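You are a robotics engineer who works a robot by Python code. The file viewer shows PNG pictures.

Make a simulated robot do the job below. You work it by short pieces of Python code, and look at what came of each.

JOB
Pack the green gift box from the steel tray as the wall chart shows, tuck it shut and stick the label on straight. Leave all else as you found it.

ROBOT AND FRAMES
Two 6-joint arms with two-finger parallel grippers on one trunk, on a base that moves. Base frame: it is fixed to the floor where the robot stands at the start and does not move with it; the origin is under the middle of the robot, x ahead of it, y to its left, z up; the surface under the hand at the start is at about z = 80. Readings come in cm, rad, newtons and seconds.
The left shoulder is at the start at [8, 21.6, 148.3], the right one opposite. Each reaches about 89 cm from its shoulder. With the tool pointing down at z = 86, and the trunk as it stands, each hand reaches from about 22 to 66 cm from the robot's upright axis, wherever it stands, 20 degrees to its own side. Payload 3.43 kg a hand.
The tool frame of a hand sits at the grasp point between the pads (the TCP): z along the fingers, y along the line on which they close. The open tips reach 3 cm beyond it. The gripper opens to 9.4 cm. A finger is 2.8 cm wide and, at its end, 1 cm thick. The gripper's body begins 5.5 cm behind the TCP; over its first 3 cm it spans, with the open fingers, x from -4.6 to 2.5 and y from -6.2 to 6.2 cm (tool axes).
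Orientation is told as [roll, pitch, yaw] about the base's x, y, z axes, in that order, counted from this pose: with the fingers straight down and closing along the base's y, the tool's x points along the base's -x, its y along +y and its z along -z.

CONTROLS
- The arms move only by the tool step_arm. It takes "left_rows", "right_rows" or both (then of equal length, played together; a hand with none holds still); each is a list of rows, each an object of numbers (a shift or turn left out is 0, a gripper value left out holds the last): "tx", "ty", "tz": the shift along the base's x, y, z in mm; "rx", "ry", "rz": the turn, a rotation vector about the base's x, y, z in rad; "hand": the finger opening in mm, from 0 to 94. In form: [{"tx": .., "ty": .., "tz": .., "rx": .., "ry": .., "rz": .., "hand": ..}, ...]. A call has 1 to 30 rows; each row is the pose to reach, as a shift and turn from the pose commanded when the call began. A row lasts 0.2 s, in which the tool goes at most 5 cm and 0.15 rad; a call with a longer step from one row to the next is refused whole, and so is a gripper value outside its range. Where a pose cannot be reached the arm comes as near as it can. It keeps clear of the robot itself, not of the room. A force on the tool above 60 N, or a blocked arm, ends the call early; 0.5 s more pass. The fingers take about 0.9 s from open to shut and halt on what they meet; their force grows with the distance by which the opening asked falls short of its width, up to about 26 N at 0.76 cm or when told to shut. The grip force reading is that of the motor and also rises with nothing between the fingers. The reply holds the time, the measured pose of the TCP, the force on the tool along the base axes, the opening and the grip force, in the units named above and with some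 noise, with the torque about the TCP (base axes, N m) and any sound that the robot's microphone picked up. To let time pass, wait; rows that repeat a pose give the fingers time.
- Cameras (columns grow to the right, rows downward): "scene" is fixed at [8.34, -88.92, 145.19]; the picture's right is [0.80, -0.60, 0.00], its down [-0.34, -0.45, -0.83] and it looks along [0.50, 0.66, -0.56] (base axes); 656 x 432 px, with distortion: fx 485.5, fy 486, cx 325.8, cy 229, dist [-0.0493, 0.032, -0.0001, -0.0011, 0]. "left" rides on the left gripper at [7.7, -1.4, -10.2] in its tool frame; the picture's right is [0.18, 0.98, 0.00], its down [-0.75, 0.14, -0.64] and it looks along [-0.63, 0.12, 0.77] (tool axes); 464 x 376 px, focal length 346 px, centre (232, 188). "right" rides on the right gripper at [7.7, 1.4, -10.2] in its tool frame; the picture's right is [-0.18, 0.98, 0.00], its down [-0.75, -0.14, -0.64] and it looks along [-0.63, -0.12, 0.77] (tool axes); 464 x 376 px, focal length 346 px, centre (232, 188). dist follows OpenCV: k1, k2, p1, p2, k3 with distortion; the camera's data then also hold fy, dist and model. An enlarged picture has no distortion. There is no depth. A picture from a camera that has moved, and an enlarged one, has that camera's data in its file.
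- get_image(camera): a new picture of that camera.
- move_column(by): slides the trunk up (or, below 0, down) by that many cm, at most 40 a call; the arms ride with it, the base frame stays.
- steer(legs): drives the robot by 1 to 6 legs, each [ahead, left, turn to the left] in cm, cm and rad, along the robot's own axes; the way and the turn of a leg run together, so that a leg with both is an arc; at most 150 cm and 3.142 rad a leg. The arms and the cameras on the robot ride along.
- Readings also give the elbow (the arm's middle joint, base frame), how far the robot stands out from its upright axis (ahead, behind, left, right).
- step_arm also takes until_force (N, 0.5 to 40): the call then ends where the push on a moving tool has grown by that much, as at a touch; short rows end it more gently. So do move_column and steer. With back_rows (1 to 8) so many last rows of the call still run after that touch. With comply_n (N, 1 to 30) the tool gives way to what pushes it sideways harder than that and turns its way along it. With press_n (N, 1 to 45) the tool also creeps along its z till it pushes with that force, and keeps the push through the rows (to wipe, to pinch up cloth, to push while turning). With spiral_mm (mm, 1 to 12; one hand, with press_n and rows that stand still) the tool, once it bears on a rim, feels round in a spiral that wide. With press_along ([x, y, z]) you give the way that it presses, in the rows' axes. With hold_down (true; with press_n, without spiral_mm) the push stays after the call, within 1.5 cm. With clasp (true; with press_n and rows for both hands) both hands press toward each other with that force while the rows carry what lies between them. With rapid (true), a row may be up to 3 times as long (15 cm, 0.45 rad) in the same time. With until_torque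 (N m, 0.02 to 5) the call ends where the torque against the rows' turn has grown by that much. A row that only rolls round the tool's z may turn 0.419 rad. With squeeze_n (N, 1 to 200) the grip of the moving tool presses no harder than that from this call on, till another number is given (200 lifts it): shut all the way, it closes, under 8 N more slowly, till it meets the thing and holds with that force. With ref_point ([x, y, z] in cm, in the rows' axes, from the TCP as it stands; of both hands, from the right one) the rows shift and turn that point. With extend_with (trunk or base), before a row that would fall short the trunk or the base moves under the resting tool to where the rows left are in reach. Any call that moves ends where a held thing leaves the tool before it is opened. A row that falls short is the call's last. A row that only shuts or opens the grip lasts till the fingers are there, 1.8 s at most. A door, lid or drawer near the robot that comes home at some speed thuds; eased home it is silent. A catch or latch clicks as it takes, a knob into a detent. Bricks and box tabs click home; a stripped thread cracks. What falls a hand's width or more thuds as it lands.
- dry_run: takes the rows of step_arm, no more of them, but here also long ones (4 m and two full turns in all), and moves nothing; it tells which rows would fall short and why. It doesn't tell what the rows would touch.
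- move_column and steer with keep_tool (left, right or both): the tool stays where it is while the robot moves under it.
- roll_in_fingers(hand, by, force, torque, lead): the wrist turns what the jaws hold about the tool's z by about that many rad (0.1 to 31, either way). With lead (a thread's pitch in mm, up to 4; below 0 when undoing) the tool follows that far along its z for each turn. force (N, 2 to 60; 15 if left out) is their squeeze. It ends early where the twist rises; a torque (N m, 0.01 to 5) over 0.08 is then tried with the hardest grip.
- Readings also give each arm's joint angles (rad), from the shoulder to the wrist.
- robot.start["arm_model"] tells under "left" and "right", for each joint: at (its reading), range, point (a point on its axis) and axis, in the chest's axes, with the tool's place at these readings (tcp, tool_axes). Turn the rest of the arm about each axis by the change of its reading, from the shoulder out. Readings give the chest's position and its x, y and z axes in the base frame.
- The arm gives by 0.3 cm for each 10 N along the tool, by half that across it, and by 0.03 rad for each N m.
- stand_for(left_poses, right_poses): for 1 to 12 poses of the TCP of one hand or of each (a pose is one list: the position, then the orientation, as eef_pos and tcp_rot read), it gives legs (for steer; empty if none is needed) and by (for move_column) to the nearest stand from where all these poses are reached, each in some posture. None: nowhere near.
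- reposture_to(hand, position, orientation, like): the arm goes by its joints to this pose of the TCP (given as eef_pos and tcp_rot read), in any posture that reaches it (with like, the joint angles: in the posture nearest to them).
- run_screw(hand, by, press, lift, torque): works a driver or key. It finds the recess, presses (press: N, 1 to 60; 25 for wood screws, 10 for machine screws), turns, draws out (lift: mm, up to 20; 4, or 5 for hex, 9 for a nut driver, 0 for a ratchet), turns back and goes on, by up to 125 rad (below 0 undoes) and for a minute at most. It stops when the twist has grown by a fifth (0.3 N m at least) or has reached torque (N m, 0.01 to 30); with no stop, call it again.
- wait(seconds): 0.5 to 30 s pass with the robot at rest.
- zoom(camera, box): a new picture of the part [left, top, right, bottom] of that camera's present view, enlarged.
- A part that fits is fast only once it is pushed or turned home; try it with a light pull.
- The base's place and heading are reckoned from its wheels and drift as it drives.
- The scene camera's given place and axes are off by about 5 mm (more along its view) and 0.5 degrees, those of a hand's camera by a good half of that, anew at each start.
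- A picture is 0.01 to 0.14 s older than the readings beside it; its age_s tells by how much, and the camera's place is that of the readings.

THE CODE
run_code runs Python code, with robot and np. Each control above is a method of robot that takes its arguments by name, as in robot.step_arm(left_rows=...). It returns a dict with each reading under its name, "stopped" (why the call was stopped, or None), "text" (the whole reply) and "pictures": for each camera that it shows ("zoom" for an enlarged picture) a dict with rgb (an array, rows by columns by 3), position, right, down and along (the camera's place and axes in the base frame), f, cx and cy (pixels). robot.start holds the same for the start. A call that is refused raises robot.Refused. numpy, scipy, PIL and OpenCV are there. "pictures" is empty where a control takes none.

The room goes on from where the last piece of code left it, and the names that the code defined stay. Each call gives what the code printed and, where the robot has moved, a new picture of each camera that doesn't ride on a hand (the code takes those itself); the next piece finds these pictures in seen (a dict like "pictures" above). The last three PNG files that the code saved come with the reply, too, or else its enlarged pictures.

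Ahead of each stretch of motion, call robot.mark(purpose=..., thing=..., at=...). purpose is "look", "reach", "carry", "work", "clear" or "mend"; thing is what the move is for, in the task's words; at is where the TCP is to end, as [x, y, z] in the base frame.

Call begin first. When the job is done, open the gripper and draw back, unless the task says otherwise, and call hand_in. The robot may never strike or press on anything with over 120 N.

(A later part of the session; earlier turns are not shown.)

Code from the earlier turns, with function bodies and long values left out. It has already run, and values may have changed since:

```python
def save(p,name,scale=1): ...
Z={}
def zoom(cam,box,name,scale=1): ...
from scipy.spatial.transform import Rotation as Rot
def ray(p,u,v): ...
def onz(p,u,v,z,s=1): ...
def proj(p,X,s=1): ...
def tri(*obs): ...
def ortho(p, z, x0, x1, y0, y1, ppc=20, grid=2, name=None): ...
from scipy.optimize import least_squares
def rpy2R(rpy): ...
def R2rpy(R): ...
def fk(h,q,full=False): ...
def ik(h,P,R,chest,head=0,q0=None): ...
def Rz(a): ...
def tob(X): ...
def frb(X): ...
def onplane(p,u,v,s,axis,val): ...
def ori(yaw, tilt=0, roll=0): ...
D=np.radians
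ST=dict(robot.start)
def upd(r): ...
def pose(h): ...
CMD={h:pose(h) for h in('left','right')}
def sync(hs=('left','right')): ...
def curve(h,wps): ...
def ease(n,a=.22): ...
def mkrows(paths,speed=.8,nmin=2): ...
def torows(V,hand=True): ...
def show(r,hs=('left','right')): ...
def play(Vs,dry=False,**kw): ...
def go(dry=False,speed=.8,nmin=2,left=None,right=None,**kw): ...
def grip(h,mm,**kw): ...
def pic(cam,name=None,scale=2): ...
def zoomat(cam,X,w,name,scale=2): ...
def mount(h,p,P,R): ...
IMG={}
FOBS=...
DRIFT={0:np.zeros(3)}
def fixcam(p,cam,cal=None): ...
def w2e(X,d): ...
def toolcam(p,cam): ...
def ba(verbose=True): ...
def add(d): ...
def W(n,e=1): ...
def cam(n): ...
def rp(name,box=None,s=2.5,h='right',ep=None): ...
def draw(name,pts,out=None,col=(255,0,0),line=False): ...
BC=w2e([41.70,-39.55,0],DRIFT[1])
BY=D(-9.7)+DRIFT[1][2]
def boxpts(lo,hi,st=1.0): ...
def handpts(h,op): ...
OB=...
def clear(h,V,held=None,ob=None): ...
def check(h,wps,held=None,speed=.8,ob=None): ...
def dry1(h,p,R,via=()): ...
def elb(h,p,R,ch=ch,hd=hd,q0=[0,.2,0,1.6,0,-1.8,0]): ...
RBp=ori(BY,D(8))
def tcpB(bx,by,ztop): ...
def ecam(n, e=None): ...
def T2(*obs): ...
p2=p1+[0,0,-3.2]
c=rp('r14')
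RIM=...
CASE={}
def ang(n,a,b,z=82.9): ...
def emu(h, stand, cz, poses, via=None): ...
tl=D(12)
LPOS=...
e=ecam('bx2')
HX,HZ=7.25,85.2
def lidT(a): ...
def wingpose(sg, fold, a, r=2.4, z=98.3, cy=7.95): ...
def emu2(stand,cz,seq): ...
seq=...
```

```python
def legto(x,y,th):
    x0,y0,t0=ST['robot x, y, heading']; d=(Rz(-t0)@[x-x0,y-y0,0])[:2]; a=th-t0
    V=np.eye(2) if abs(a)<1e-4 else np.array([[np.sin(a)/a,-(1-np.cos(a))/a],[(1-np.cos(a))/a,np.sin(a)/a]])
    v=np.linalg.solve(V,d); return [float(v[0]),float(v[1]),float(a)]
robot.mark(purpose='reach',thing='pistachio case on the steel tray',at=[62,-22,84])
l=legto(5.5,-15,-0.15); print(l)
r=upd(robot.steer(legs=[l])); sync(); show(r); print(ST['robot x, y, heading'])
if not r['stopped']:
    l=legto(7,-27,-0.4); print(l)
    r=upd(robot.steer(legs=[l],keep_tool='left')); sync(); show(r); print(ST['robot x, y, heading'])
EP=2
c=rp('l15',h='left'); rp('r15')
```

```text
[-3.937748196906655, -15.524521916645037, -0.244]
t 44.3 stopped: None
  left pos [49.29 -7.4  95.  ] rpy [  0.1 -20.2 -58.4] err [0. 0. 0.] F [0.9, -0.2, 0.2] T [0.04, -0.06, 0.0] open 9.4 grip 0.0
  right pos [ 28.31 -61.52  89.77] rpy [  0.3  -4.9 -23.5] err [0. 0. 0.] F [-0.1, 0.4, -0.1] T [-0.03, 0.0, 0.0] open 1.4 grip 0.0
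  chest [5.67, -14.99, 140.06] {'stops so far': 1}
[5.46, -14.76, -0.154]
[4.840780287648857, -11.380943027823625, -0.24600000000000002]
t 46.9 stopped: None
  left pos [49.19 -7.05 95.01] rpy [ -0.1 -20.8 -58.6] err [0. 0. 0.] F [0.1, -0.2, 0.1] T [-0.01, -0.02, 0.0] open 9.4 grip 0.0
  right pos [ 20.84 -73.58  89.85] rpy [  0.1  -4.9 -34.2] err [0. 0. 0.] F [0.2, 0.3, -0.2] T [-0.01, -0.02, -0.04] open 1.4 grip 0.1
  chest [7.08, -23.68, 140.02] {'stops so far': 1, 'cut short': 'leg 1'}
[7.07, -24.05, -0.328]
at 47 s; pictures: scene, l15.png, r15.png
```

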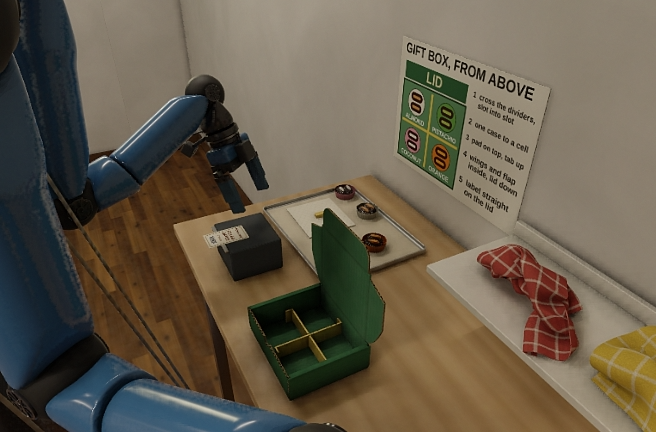

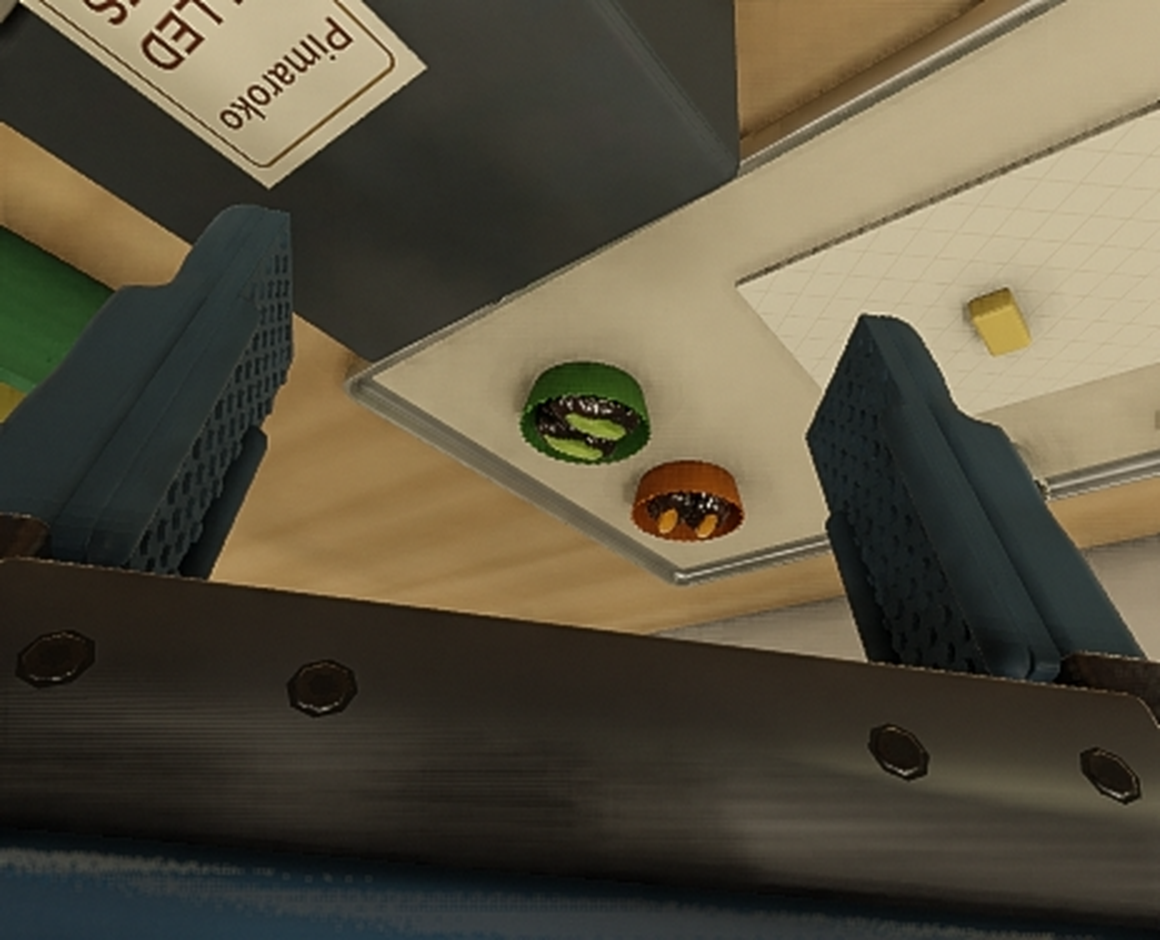

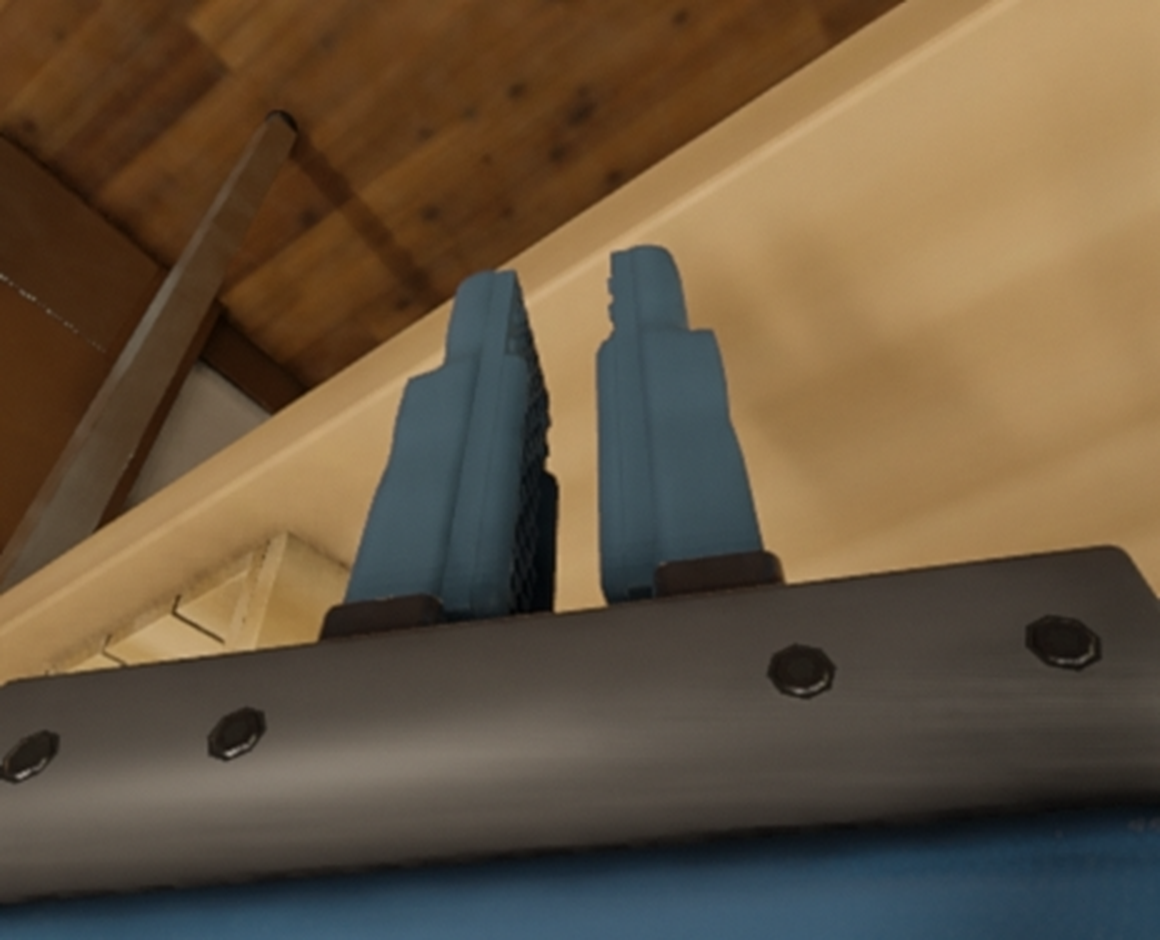

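```python
print('wood',onz(cam('r15'),287,533,80,2.5),onz(cam('r15'),45,675,80,2.5),onz(cam('r15'),350,568,80,2.5),'leg',onz(cam('r15'),282,118,0,2.5))
print(ST['left_joint angles'])
LPOS+= [('FR0',frb([-3.3,-4,84]),ori(BY,D(3))),('FR0up',frb([-3.3,-4,91]),ori(BY,D(3))),('BRup',frb([2.5,-4,91]),ori(BY,tl)),('pad',frb([0,0,92]),ori(BY))]
emu('left',tuple(ST['robot x, y, heading']),140,LPOS)
rp('l15a',[250,60,450,222],h='left'); rp('l15b',[20,0,220,162],h='left')
```

```text
wood [ 23.34 -89.91  80.  ] [  21.01 -104.31   80.  ] [ 25.92 -90.01  80.  ] leg [  20.21 -120.16    0.  ]
[0.548, -0.267, 0.0, 2.278, 0.356, -1.869, -1.107]
(7.07, -24.05, -0.328) 140 coc[e0.0 q3 0.87 q5 -1.24 el 29,30 ok] alm[e0.0 q3 0.96 q5 -1.28 el 29,25 ok] ora[e0.0 q3 1.14 q5 -1.44 el 26,20 ok] pis[e0.0 q3 1.51 q5 -1.56 el 17,22 ok] FL[e0.0 q3 1.83 q5 -1.58 el 7,22 ok] FR[e0.0 q3 1.63 q5 -1.59 el 11,17 ok] BL[e0.0 q3 1.71 q5 -1.55 el 10,20 ok] BR[e0.0 q3 1.51 q5 -1.54 el 15,15 ok] FRup[e0.0 q3 1.83 q5 -1.80 el 12,16 ok] mid[e0.0 q3 2.24 q5 -1.79 el 2,24 ok] FR0[e0.0 q3 1.58 q5 -1.66 el 13,16 ok] FR0up[e0.0 q3 1.78 q5 -1.88 el 13,15 ok] BRup[e0.0 q3 1.72 q5 -1.76 el 15,15 ok] pad[e0.0 q3 1.83 q5 -1.94 el 14,16 ok]
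at 47 s; pictures: scene, l15a.png, l15b.png
```

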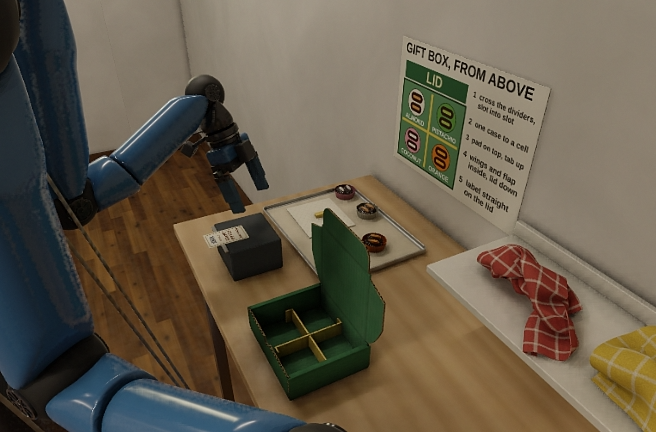

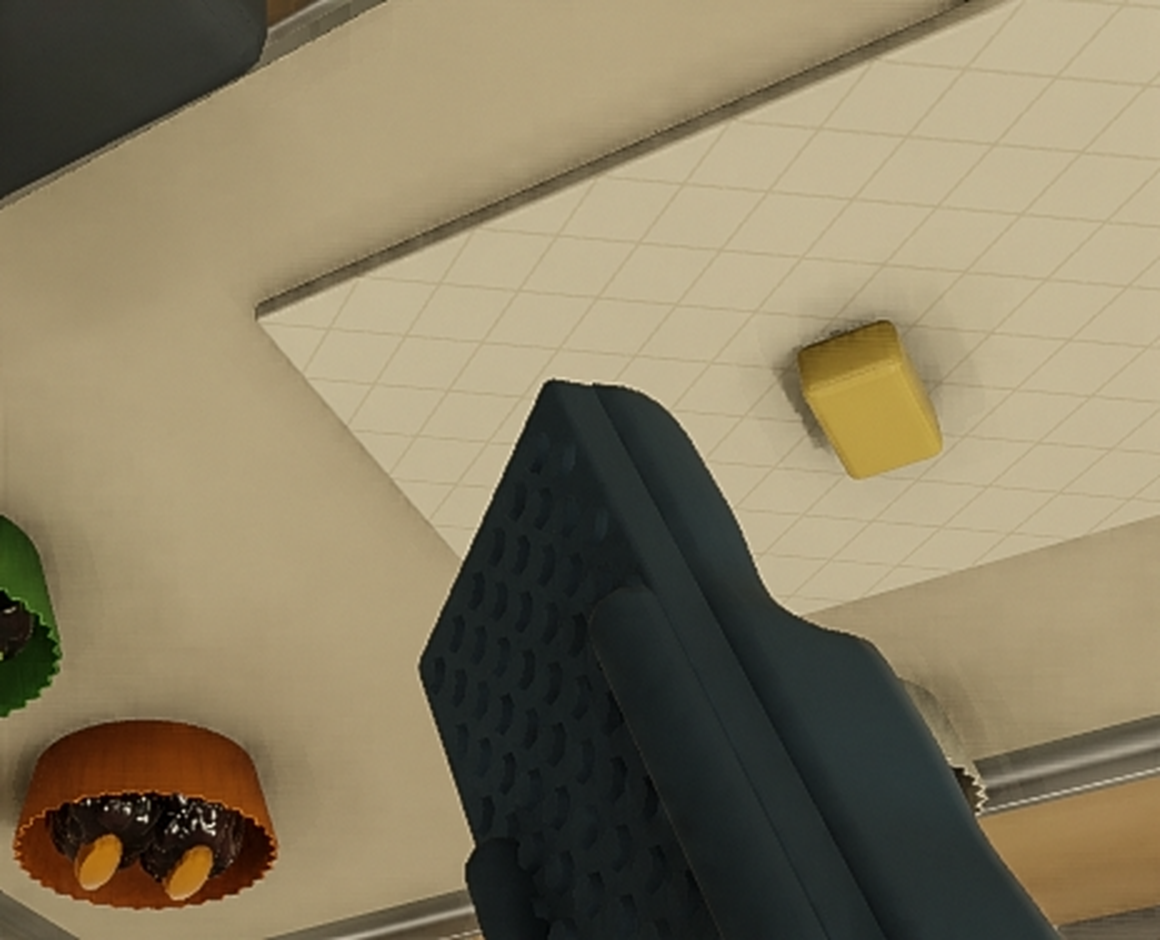

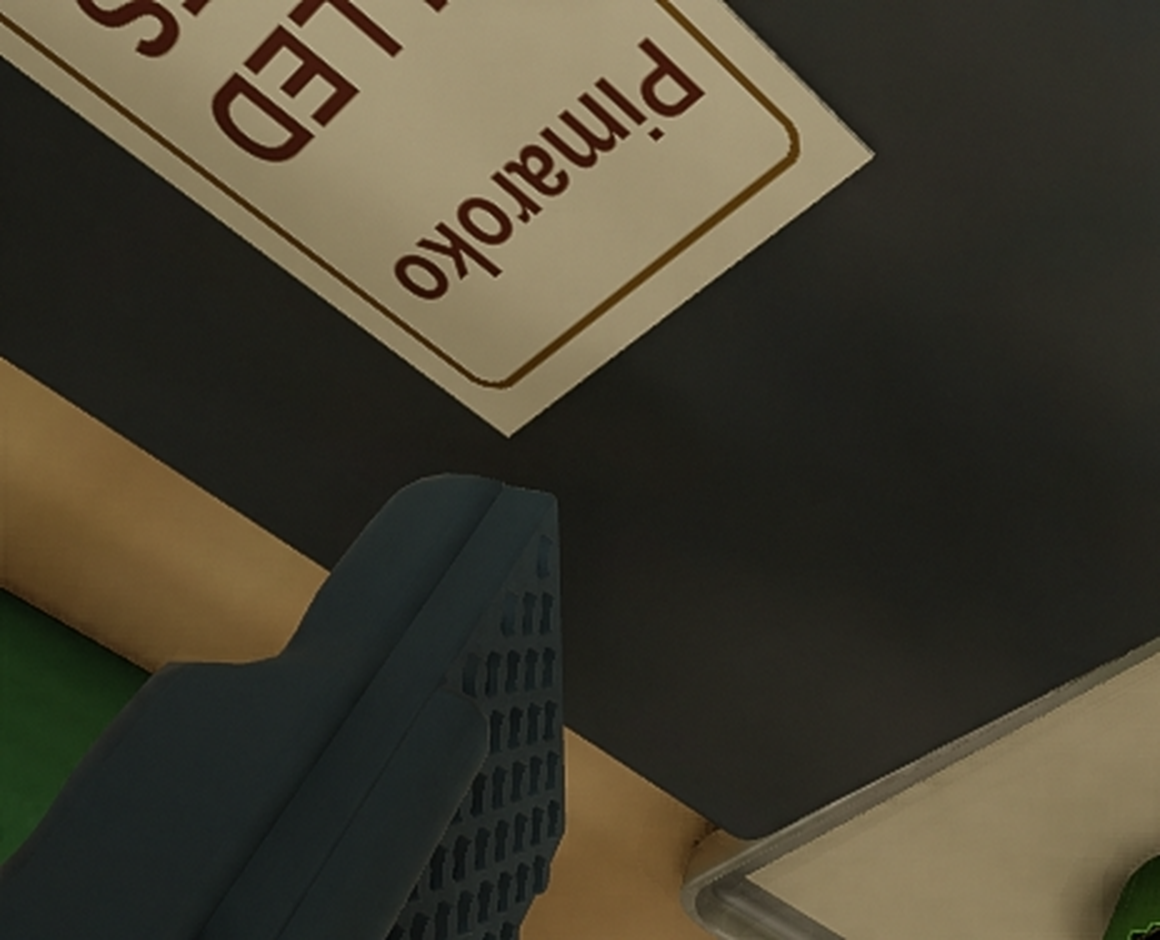

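```python
add({'padNR':[('l15a',257,319)],'labFL':[('l15b',875,155),('sLab',621,222)],'labFR':[('l15b',509,437),('sLab',704,353)],'paper':[('l15b',745,877),('r3',222,114),('rF',489,26)]})
BC0=Rz(-DRIFT[1][2])@(frb([0.06,0,0])-[DRIFT[1][0],DRIFT[1][1],0]); BY0=BY-DRIFT[1][2]
ba(False)
def setbox():
    global BC,BY
    BC=w2e(BC0,DRIFT[EP]); BY=BY0+DRIFT[EP][2]; print('box',BC,np.degrees(BY))
setbox(); print(BC0,np.degrees(BY0))
def case(k): return w2e(CASE[k][:3],DRIFT[EP])
def circ(k,z=None,r=2.77,X=None):
    X=case(k) if X is None else X; return [X+r*np.array([np.cos(a),np.sin(a),0]) for a in np.arange(0,6.28,.524)]
TL=D(12)
def gpose(X,yaw,dep=1.1,tl=TL):
    R=ori(yaw,tl); return X-(3-dep)*R[:,2],R
gp,gR=gpose(case('pis'),D(-77)); print(gp)
hov=gp-gR[:,2]*3.2
Vs=check('left',[([55,-14,93],ori(D(-70),D(15)),80),(hov+[-.5,.8,1.5],gR,70),(hov,gR,68)],speed=.65)
```

```text
scene [-0.17 -0.15  0.39] [0.09 0.22 0.01]
left [ 0.07 -0.13  0.31] [-0.12 -0.01 -0.09]
right [0.29 0.11 0.05] [ 0.04 -0.54 -0.  ]
finger [1.28 0.07 2.98] drift {0: (array([0., 0.]), np.float64(0.0)), 1: (array([-0.24,  0.01]), np.float64(0.06)), 2: (array([-0.32, -0.6 ]), np.float64(0.81))} rms 0.034188134550622015
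bad [('padFR', 'l3a', array([ 0.04, -0.15])), ('padFL', 'r2b', array([-0.01, -0.1 ])), ('padFL', 'l3a', array([ 0.01, -0.1 ])), ('padNL', 'lz2', array([ 0.09, -0.01])), ('padNL', 'l3a', array([ 0.01, -0.13])), ('A_ffoot_bot', 'l3a', array([ 0.  , -0.12])), ('BLtop', 'bx2', array([ 0.05, -0.07])), ('BLtop', 'rF', array([-0.02, -0.13]))]
box [ 42.   -39.57   0.  ] -8.88913844397383
[ 41.76 -39.56   0.  ] -9.699129237032489
[ 62.   -21.9   84.21]
{('finger', 'disp'): (1.54, 4)}
8 rows: every row is in reach
at 47 s; pictures: scene
```

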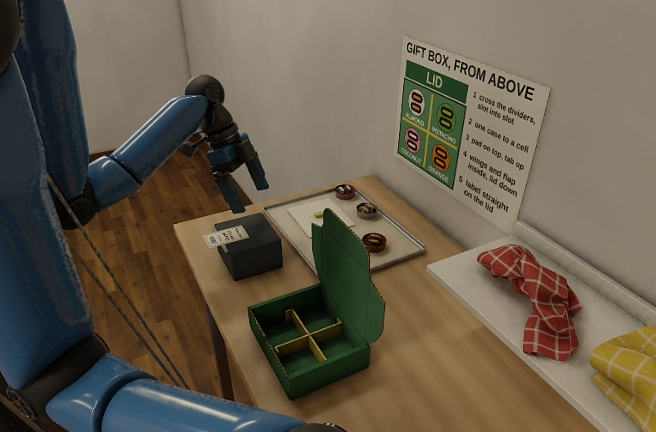

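```python
robot.mark(purpose='reach',thing='pistachio case',at=list(gp))
play(Vs)
c=rp('l16',[70,0,370,243],h='left'); draw('l16',circ('pis'))
```

```text
t 49.0 stopped: None
  left pos [ 61.81 -21.36  87.49] rpy [  0.1 -11.7 -77.2] err [-0.04 -0.11  0.15] F [0.3, -0.2, -0.3] T [-0.01, -0.01, 0.01] open 6.8 grip 0.0
  chest [7.22, -23.66, 140.03] {"left joints allow a turn about the tool's z of": [1.92, -4.014], 'stops so far': 1}
at 49 s; pictures: scene, l16.png
```

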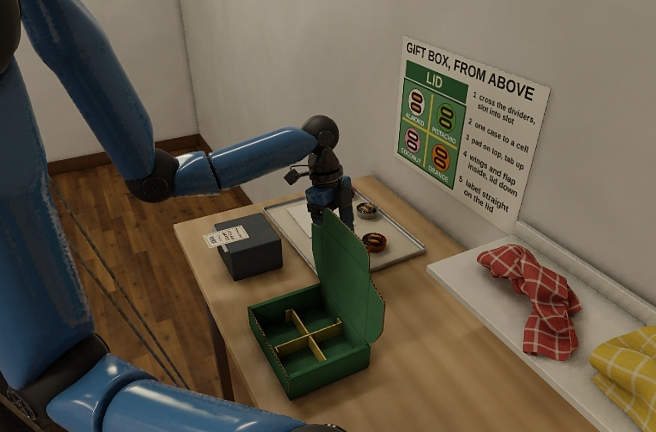

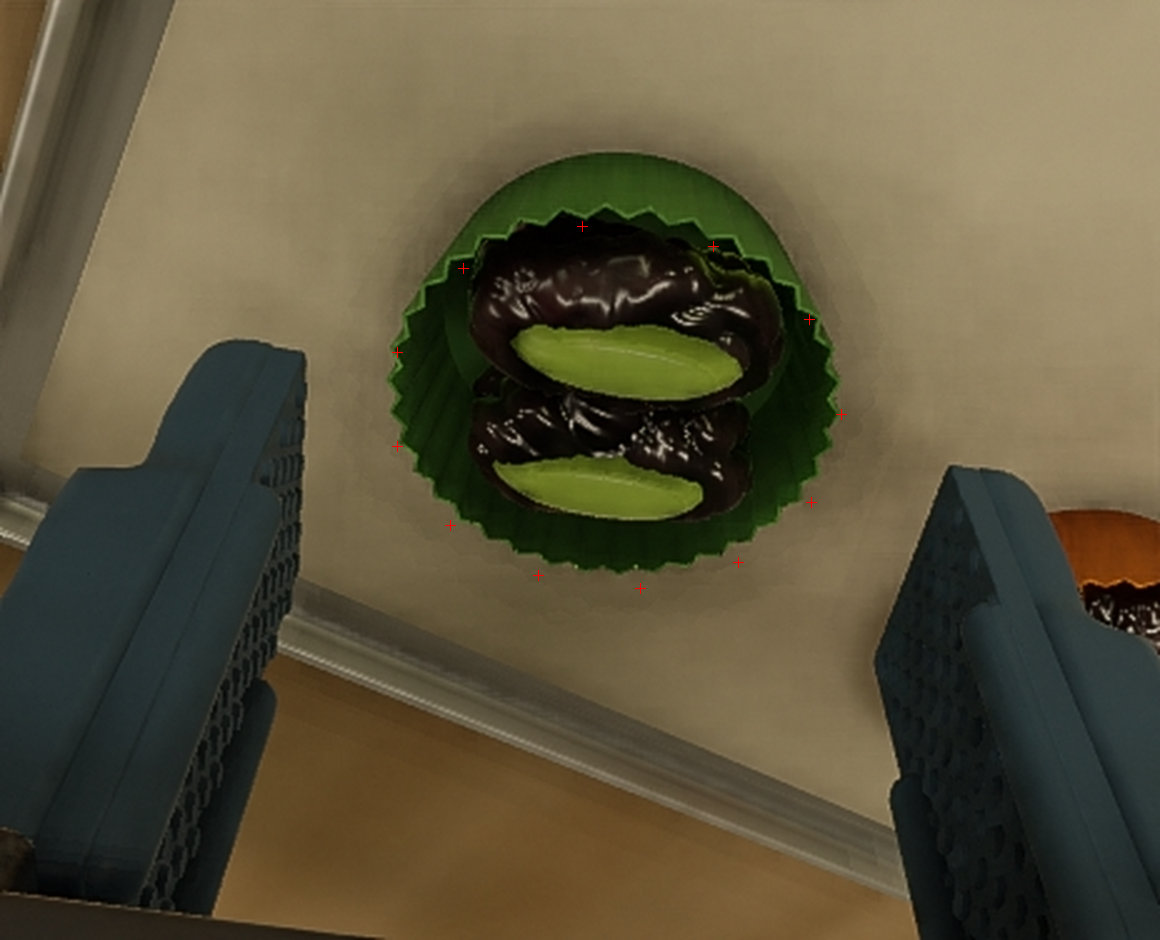

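```python
def rimfit(n,pts,z=82.33):
    e=ecam(n); X=np.array([onz(e,u,v,z,IMG[n][2]) for u,v in pts])
    s=least_squares(lambda x:np.linalg.norm(X[:,:2]-x[:2],axis=1)-x[2],np.r_[X[:,:2].mean(0),2.7]); print('rim',s.x); return np.r_[s.x[:2],z]
X=rimfit('l16',[(388,380),(405,312),(480,238),(606,206),(736,238),(820,320),(840,398),(815,475),(750,535),(636,570),(515,550),(412,470)]); print(X-case('pis'))
gp,gR=gpose(X,D(-77))
go(left=[(gp-gR[:,2]*1.6,gR),(gp,gR)],speed=.4,nmin=4)
grip('left',0,squeeze_n=5)
c=rp('l17',[70,20,370,263],h='left')
```

```text
rim [ 61.95 -22.04   2.73]
[-0.14  0.24 -0.02]
t 50.2 stopped: None
  left pos [ 61.78 -21.64  84.19] rpy [  0.1 -11.7 -77.2] err [-0.08  0.02  0.  ] F [0.8, -0.4, 0.7] T [-0.07, -0.04, 0.0] open 6.8 grip 0.1
  chest [7.23, -23.67, 140.03] {"left joints allow a turn about the tool's z of": [1.92, -4.014], 'stops so far': 1}
t 51.9 stopped: None
  left pos [ 61.78 -21.64  84.17] rpy [  0.1 -11.7 -77.2] err [-0.08  0.02 -0.02] F [-1.1, 0.5, 0.4] T [0.0, 0.0, -0.03] open 5.4 grip 5.6
  chest [7.2, -23.66, 140.03] {'left_mean force': [-0.1, -0.23, 0.24], 'right_mean force': [0.1, -0.11, -0.2], "left joints allow a turn about the tool's z of": [1.92, -4.014], 'stops so far': 1}
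at 52 s; pictures: scene, l17.png
```

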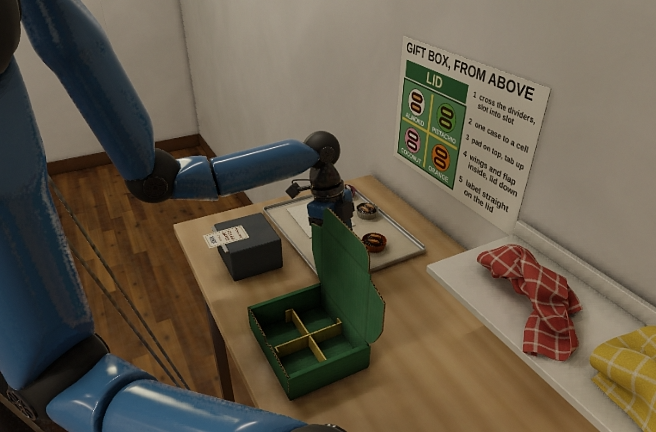

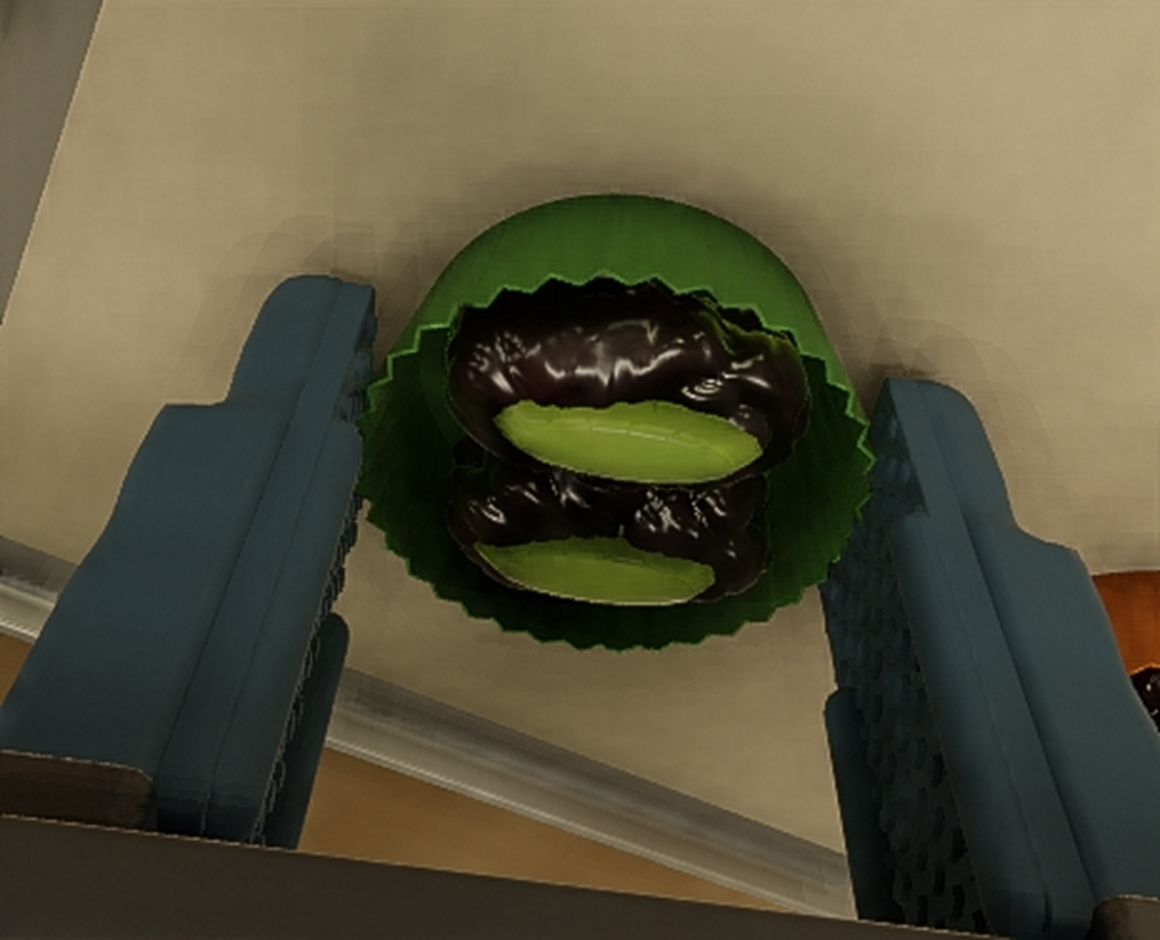

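```python
X=rimfit('l17',[(359,440),(385,355),(458,305),(604,271),(720,296),(830,358),(875,460),(845,550),(770,620),(640,650),(500,630),(385,545)])
Pq,Rq=pose('left'); sC=Rq.T@(X-Pq); print('case rim centre in tool',sC)
def heldcase(X,Pq,Rq):
    pts=np.array([X+[r*np.cos(a),r*np.sin(a),dz] for r,dz in((2.75,0),(2.3,-1.9)) for a in np.arange(0,6.28,.3)]); return ((pts-Pq)@Rq,54)
hC=heldcase(X,Pq,Rq)
OB['divA']=([0.3,-7.2,80],[0.55,7.2,83.15]); OB['divB']=([-5.95,-.12,80],[6.75,.12,83.15])
def tcpC(bx,by,zr,R=None):
    R=ori(BY,TL) if R is None else R; return frb([bx,by,zr])-R@sC,R
wp=[(gp+[-.2,.3,4],gR),([58,-18.5,92.6],ori(D(-62),TL)),(frb([3,21.5,93.3]),ori(D(-30),TL)),(frb([0.8,14,92.3]),ori(BY-D(3),TL)),(frb([1.8,4,90.8]),ori(BY,TL)),tcpC(3.6,-3.95,87.4)]
Vs=mkrows({'left':wp},.75); clear('left',Vs['left'],hC); r=play(Vs,dry=True)
```

```text
rim [ 61.91 -22.01   2.69]
case rim centre in tool [-0.01  0.05  1.88]
{('finger', 'lid'): (1.8, 17), ('finger', 'wings'): (2.8, 14), ('finger', 'wallL'): (2.33, 14), ('finger', 'wallR'): (0.87, 17), ('finger', 'disp'): (2.16, 10), ('finger', 'wingR'): (1.44, 17), ('finger', 'divB'): (2.87, 17), ('body', 'lid'): (0.44, 17), ('body', 'wings'): (1.19, 14), ('body', 'wingR'): (0.04, 17), ('held', 'lid'): (0.68, 17), ('held', 'wings'): (2.17, 13), ('held', 'wallL'): (2.05, 13), ('held', 'wallR'): (1.96, 17), ('held', 'disp'): (1.78, 6), ('held', 'wingR'): (2.32, 17), ('held', 'divA'): (2.46, 17), ('held', 'divB'): (2.62, 16)}
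18 rows: every row is in reach
at 52 s; pictures: scene
```

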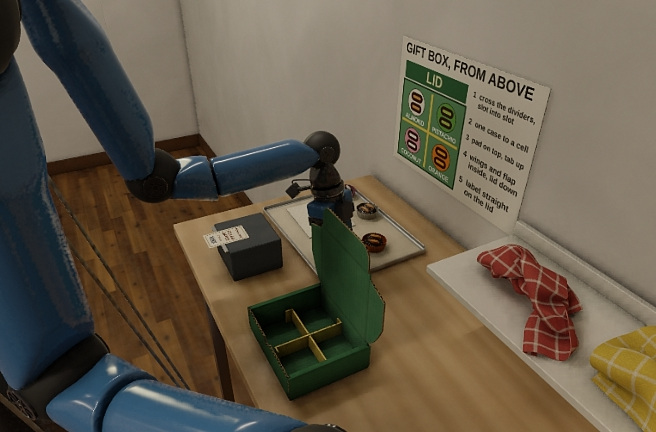

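```python
_hp=handpts
def handpts(h,op):
    d=_hp(h,op); w=max(5.4,op/20+1.5)
    d['body']=np.vstack([boxpts([-2.5,-w,-12],[2.5,w,-5.5]),boxpts([-4.6,-2,-10.5],[-2.5,2,-5.5]),np.array([[3.9*np.cos(a),3.9*np.sin(a),z] for a in np.arange(0,6.28,.3) for z in np.arange(-24,-11,1.5)])]); return d
robot.mark(purpose='carry',thing='pistachio case to the back right cell',at=list(tcpC(3.6,-3.95,82.3)[0]))
play(Vs)
c=rp('l18',h='left'); p=zoom('scene',[255,285,385,372],'s18',2); IMG['s18']=('scene',0,2)
```

```text
t 56.0 stopped: None
  left pos [ 44.62 -43.94  89.31] rpy [  0.3 -11.9  -9.1] err [0.07 0.07 0.07] F [-0.5, -0.1, 0.1] T [0.01, 0.01, 0.02] open 5.4 grip 5.3
  chest [7.22, -23.69, 140.03] {"left joints allow a turn about the tool's z of": [3.84, -2.094], 'stops so far': 1}
at 56 s; pictures: scene, l18.png, s18.png
```

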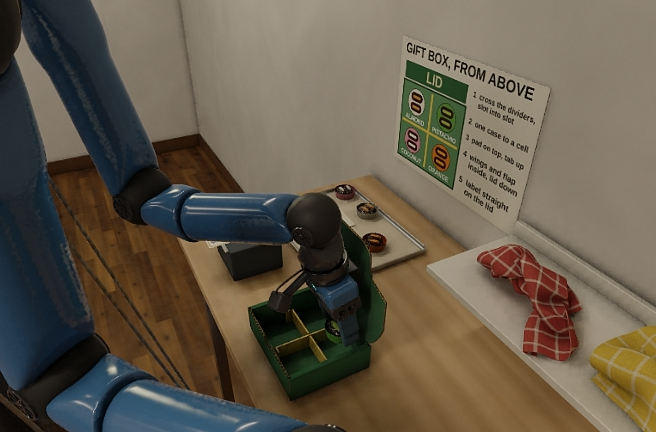

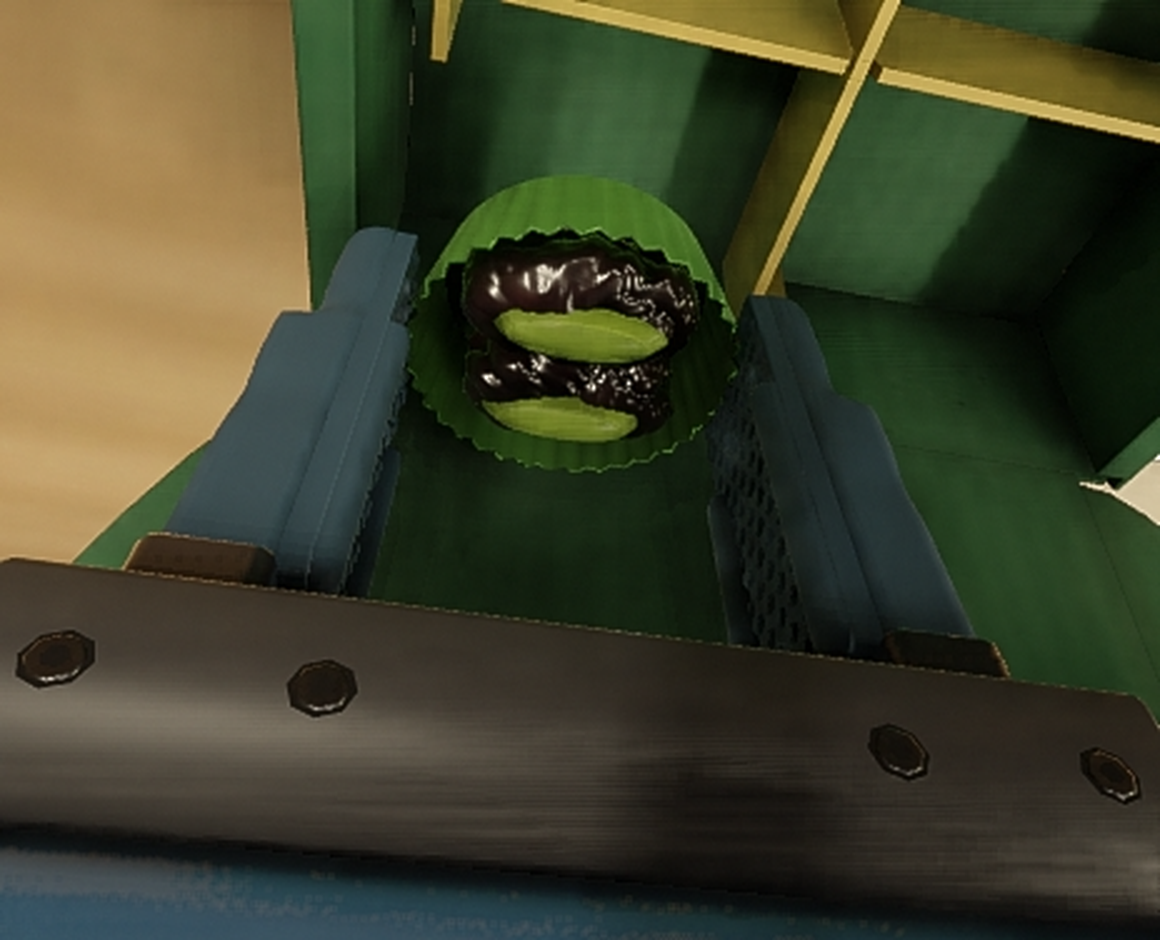

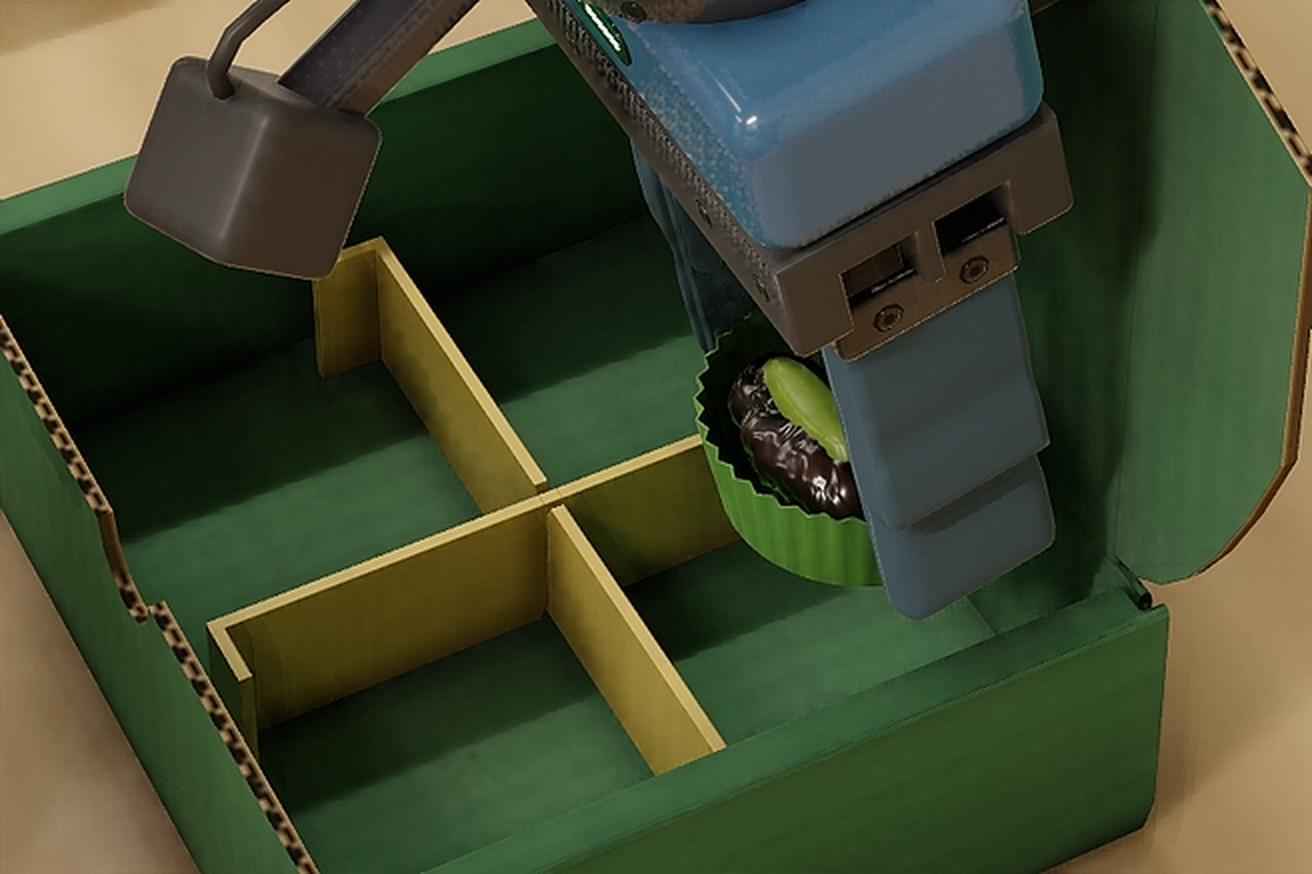

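```python
for n,uv,z in [('R in a',(353,2),85.2),('R in b',(357,228),85.2),('R out',(293,2),85.2),('cross',(862,72),83.1),('B a',(891,2),83.1),('B b',(762,290),83.1),('A foot',(439,60),83.1),('A l',(1158,135),83.1),('floorL',(1037,318),80.38),('floor back',(800,286),80.38),('L in',(1098,472),85.2),('hinge L',(1080,484),85.2),('floorR',(405,200),80.38)]: print(n,tob(onz(c,*uv,z,2.5)))
print(T2(('l18',862,72),('s18',547,497)),tob(T2(('l18',862,72),('s18',547,497))[0]))
Pq,Rq=pose('left'); print('case',tob(Pq+Rq@sC))
```

```text
R in a [-0.37 -8.02 85.2 ]
R in b [ 3.42 -8.04 85.2 ]
R out [-0.21 -8.84 85.2 ]
cross [ 0.11 -0.02 83.1 ]
B a [-1.03 -0.06 83.1 ]
B b [ 4.89 -0.06 83.1 ]
A foot [ 1.31 -7.04 83.1 ]
A l [ 0.14  5.51 83.1 ]
floorL [ 6.41  8.07 80.38]
floor back [ 6.68  1.83 80.38]
L in [ 6.63  8.16 85.2 ]
hinge L [ 7.1   8.05 85.2 ]
floorR [ 6.19 -7.94 80.38]
(array([ 42.56, -39.4 ,  82.45]), [0.12, 0.12]) [ 0.53  0.25 82.45]
case [ 3.66 -3.86 87.47]
at 56 s; pictures: none, as the robot has not moved
```

```python
add({'cross':[('l18',862,72),('s18',547,497),('r14',532,162)],'hingeL':[('l18',1080,484),('r14',948,433)],'Afoot':[('l18',439,61),('r14',226,281)],'paper':[]})
FOBS+= [('l17',375,288,-1,5.4),('l17',888,379,1,5.4),('l15b',556,496,-1,9.4),('l15a',550,380,1,9.4)]
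ba(False); setbox(); c=cam('l18')
for n,uv,z in [('R in a',(353,2),85.2),('R in b',(357,228),85.2),('cross',(862,72),83.1),('B b',(762,290),83.1),('A l',(1158,135),83.1),('floor back',(800,286),80.38),('hinge L',(1080,484),85.2)]: print(n,tob(onz(c,*uv,z,2.5)))
print(tob(W('cross',2)),tob(W('hingeL',2)))
X,res=T2(('l18',574,178),('s18',760,560)); 
e=ecam('s18'); print('case in scene',[proj(e,Pq+Rq@sC+2.72*np.array([np.cos(a+BY),np.sin(a+BY),0]),2) for a in (D(150),D(180),D(215))])
print('finger tip corners',[proj(e,Pq+Rq@np.array([x,-3.6,2.85]),2) for x in(1.3,-1.3)])
print('case',tob(Pq+Rq@sC))
```

```text
scene [-0.16 -0.11  0.48] [0.1  0.21 0.  ]
left [ 0.06 -0.11  0.33] [-0.08  0.01 -0.1 ]
right [0.28 0.11 0.11] [ 0.05 -0.51 -0.05]
finger [1.25 0.06 2.99] drift {0: (array([0., 0.]), np.float64(0.0)), 1: (array([-0.23,  0.01]), np.float64(0.06)), 2: (array([-0.18, -0.05]), np.float64(0.28))} rms 0.033286337355205954
bad [('padFR', 'l3a', array([ 0.04, -0.15])), ('padFL', 'r2b', array([-0.01, -0.1 ])), ('padFL', 'l3a', array([ 0.01, -0.1 ])), ('padNL', 'lz2', array([ 0.09, -0.02])), ('padNL', 'l3a', array([ 0.01, -0.13])), ('A_ffoot_bot', 'l3a', array([ 0.  , -0.11])), ('BLtop', 'bx2', array([ 0.06, -0.08])), ('BLtop', 'rF', array([-0.02, -0.16]))]
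box [ 41.77 -39.41   0.  ] -9.42367731985975
R in a [-0.02 -8.14 85.2 ]
R in b [ 3.76 -8.13 85.2 ]
cross [ 0.38 -0.14 83.1 ]
B b [ 5.16 -0.13 83.1 ]
A l [ 0.36  5.39 83.1 ]
floor back [ 6.92  1.78 80.38]
hinge L [ 7.28  7.99 85.2 ]
[ 0.51 -0.01 82.8 ] [ 7.16  7.86 85.33]
case in scene [array([669.09, 377.37]), array([687.42, 438.3 ]), array([759.35, 490.92])]
finger tip corners [array([885.2 , 606.29]), array([1023.19,  527.26])]
case [ 3.94 -3.94 87.47]
at 56 s; pictures: none, as the robot has not moved
```

```python
Rp=ori(BY,TL)
p1=CMD['left'][0]+Rz(BY)@np.array([-0.35,-0.05,-2.3])
go(left=[(CMD['left'][0]+Rz(BY)@np.array([-0.25,-0.03,-0.8]),Rp),(p1,Rp)],speed=.3,nmin=4)
c=rp('l19',h='left'); p=zoom('scene',[285,300,385,367],'s19',2); IMG['s19']=('scene',0,2)
```

```text
t 57.1 stopped: None
  left pos [ 44.27 -44.    86.93] rpy [  0.2 -12.   -9.5] err [ 0.08  0.   -0.01] F [-0.4, -0.3, -0.5] T [0.0, 0.0, -0.02] open 5.4 grip 5.0
  chest [7.22, -23.68, 140.03] {"left joints allow a turn about the tool's z of": [3.84, -1.92], 'stops so far': 1}
at 57 s; pictures: scene, l19.png, s19.png
```

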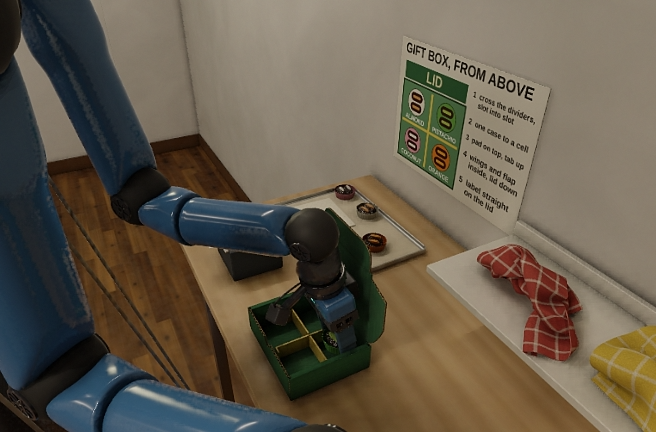

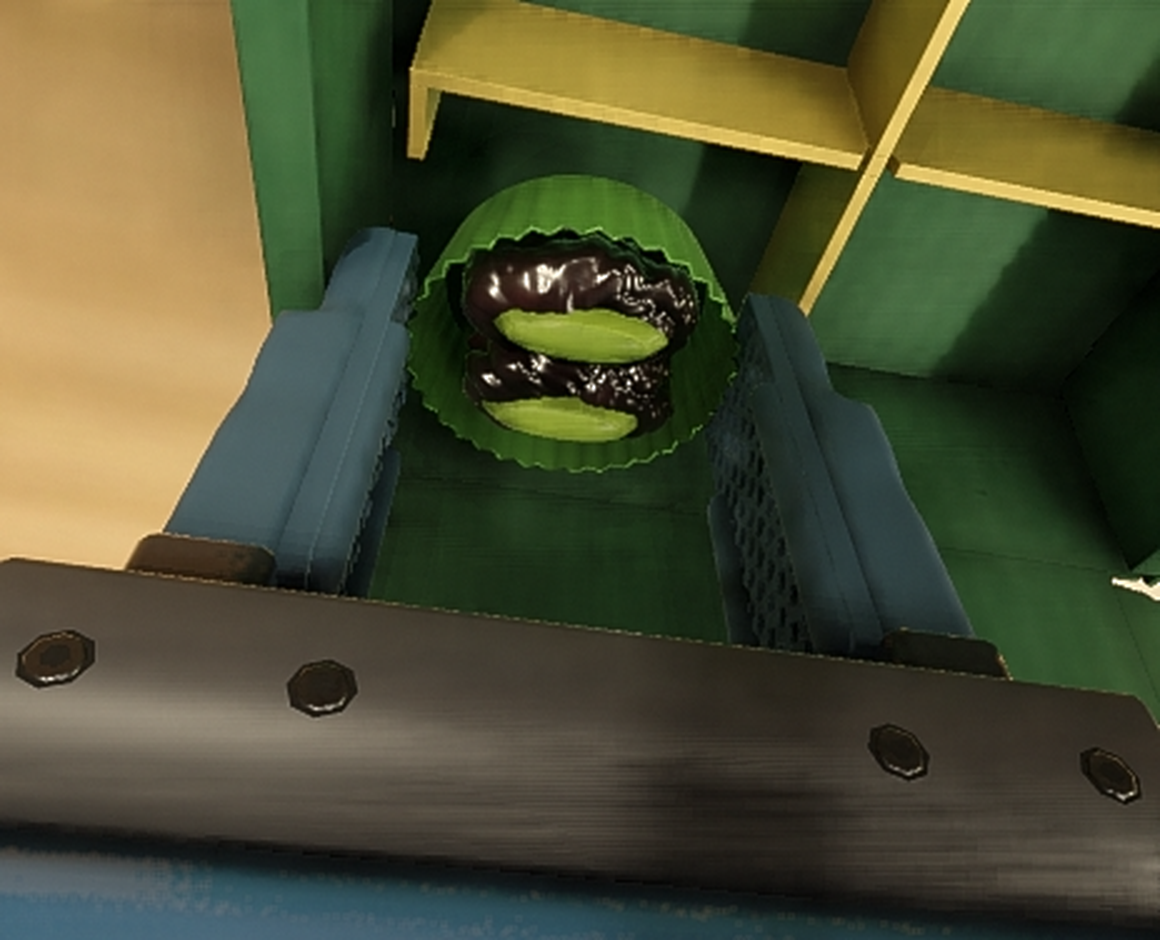

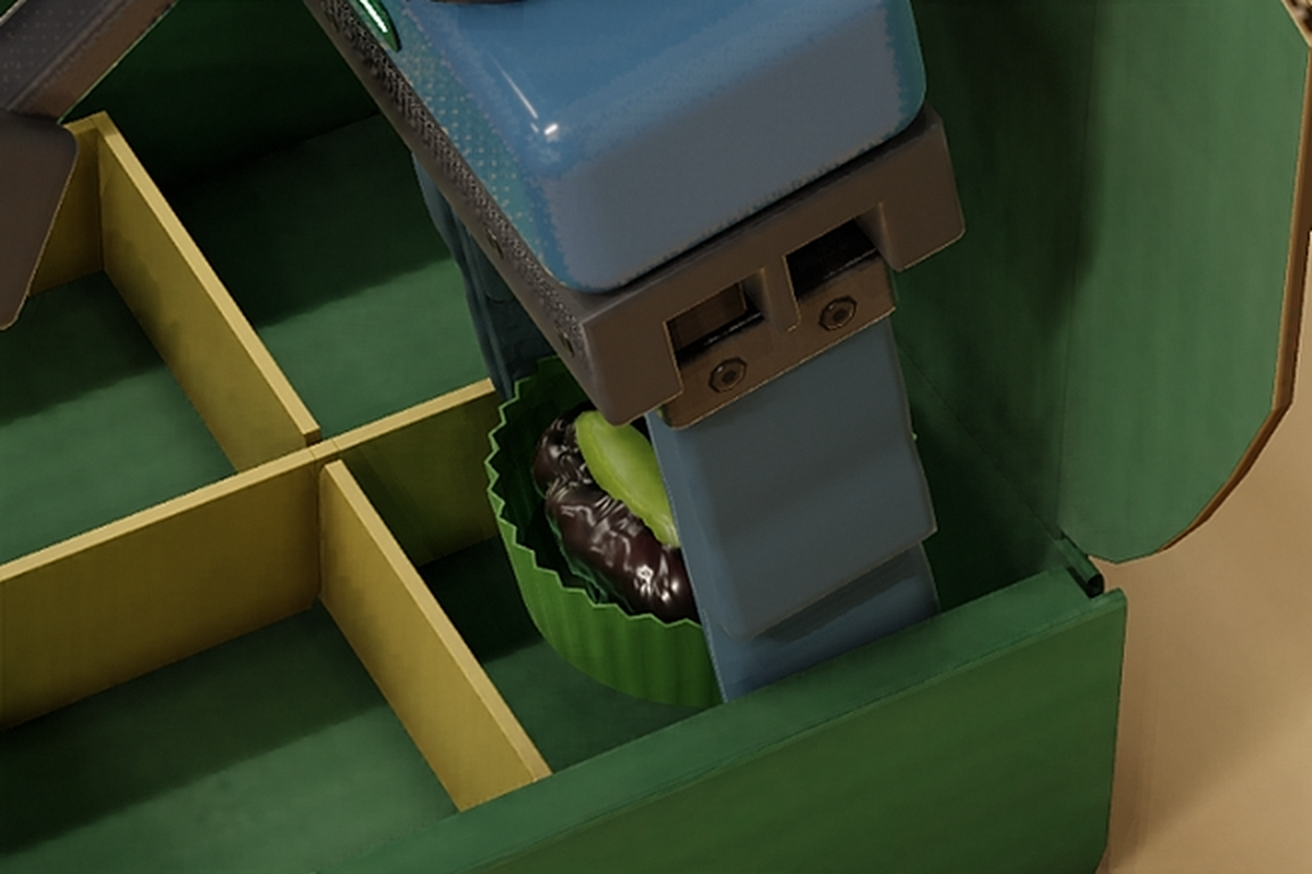

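```python
Pq,Rq=pose('left'); print('case',tob(Pq+Rq@sC),'tcp',tob(Pq))
for n,uv,z in [('R in a',(311,2),85.2),('R in b',(323,290),85.2),('cross',(879,164),83.1),('B b',(808,302),83.1),('A r',(412,68),83.1),('floor back',(835,366),80.38),('crease',(600,500),85.2)]: print(n,tob(onz(c,*uv,z,2.5)))
print('2-view cross',tob(T2(('l19',879,164),('l18',862,72))[0]), tob(T2(('l19',879,164),('s19',323,449))[0]))
q=fixcam(toolcam(Z['l19'],'left'),'left')
for uv in [(322,305),(280,312),(345,245),(832,392),(872,407),(805,315)]:
    o,d=ray(q,(uv[0]+.5)/2.5-.5,(uv[1]+.5)/2.5-.5); t=o+d*(1.2-o[0])/d[0]; print(uv,t,tob(Pq+Rq@t))
```

```text
case [ 3.61 -4.06 85.09] tcp [ 3.22 -4.11 86.93]
R in a [-1.51 -8.1  85.2 ]
R in b [ 2.62 -8.17 85.2 ]
cross [ 0.23 -0.28 83.1 ]
B b [ 2.99 -0.29 83.1 ]
A r [ 0.15 -7.28 83.1 ]
floor back [ 6.8   2.27 80.38]
crease [ 6.76 -3.21 85.2 ]
2-view cross [ 1.04  0.41 81.62] [ 0.46 -0.13 82.87]
(322, 305) [ 1.2  -3.71  0.58] [ 2.16 -7.82 86.1 ]
(280, 312) [ 1.2  -4.19  0.23] [ 2.09 -8.3  86.44]
(345, 245) [ 1.2  -3.78  2.4 ] [ 2.54 -7.88 84.31]
(832, 392) [1.2  3.64 0.45] [ 2.14 -0.47 86.26]
(872, 407) [1.2  4.2  0.22] [ 2.09  0.09 86.49]
(805, 315) [1.2  3.69 2.69] [ 2.6  -0.41 84.07]
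at 57 s; pictures: none, as the robot has not moved
```

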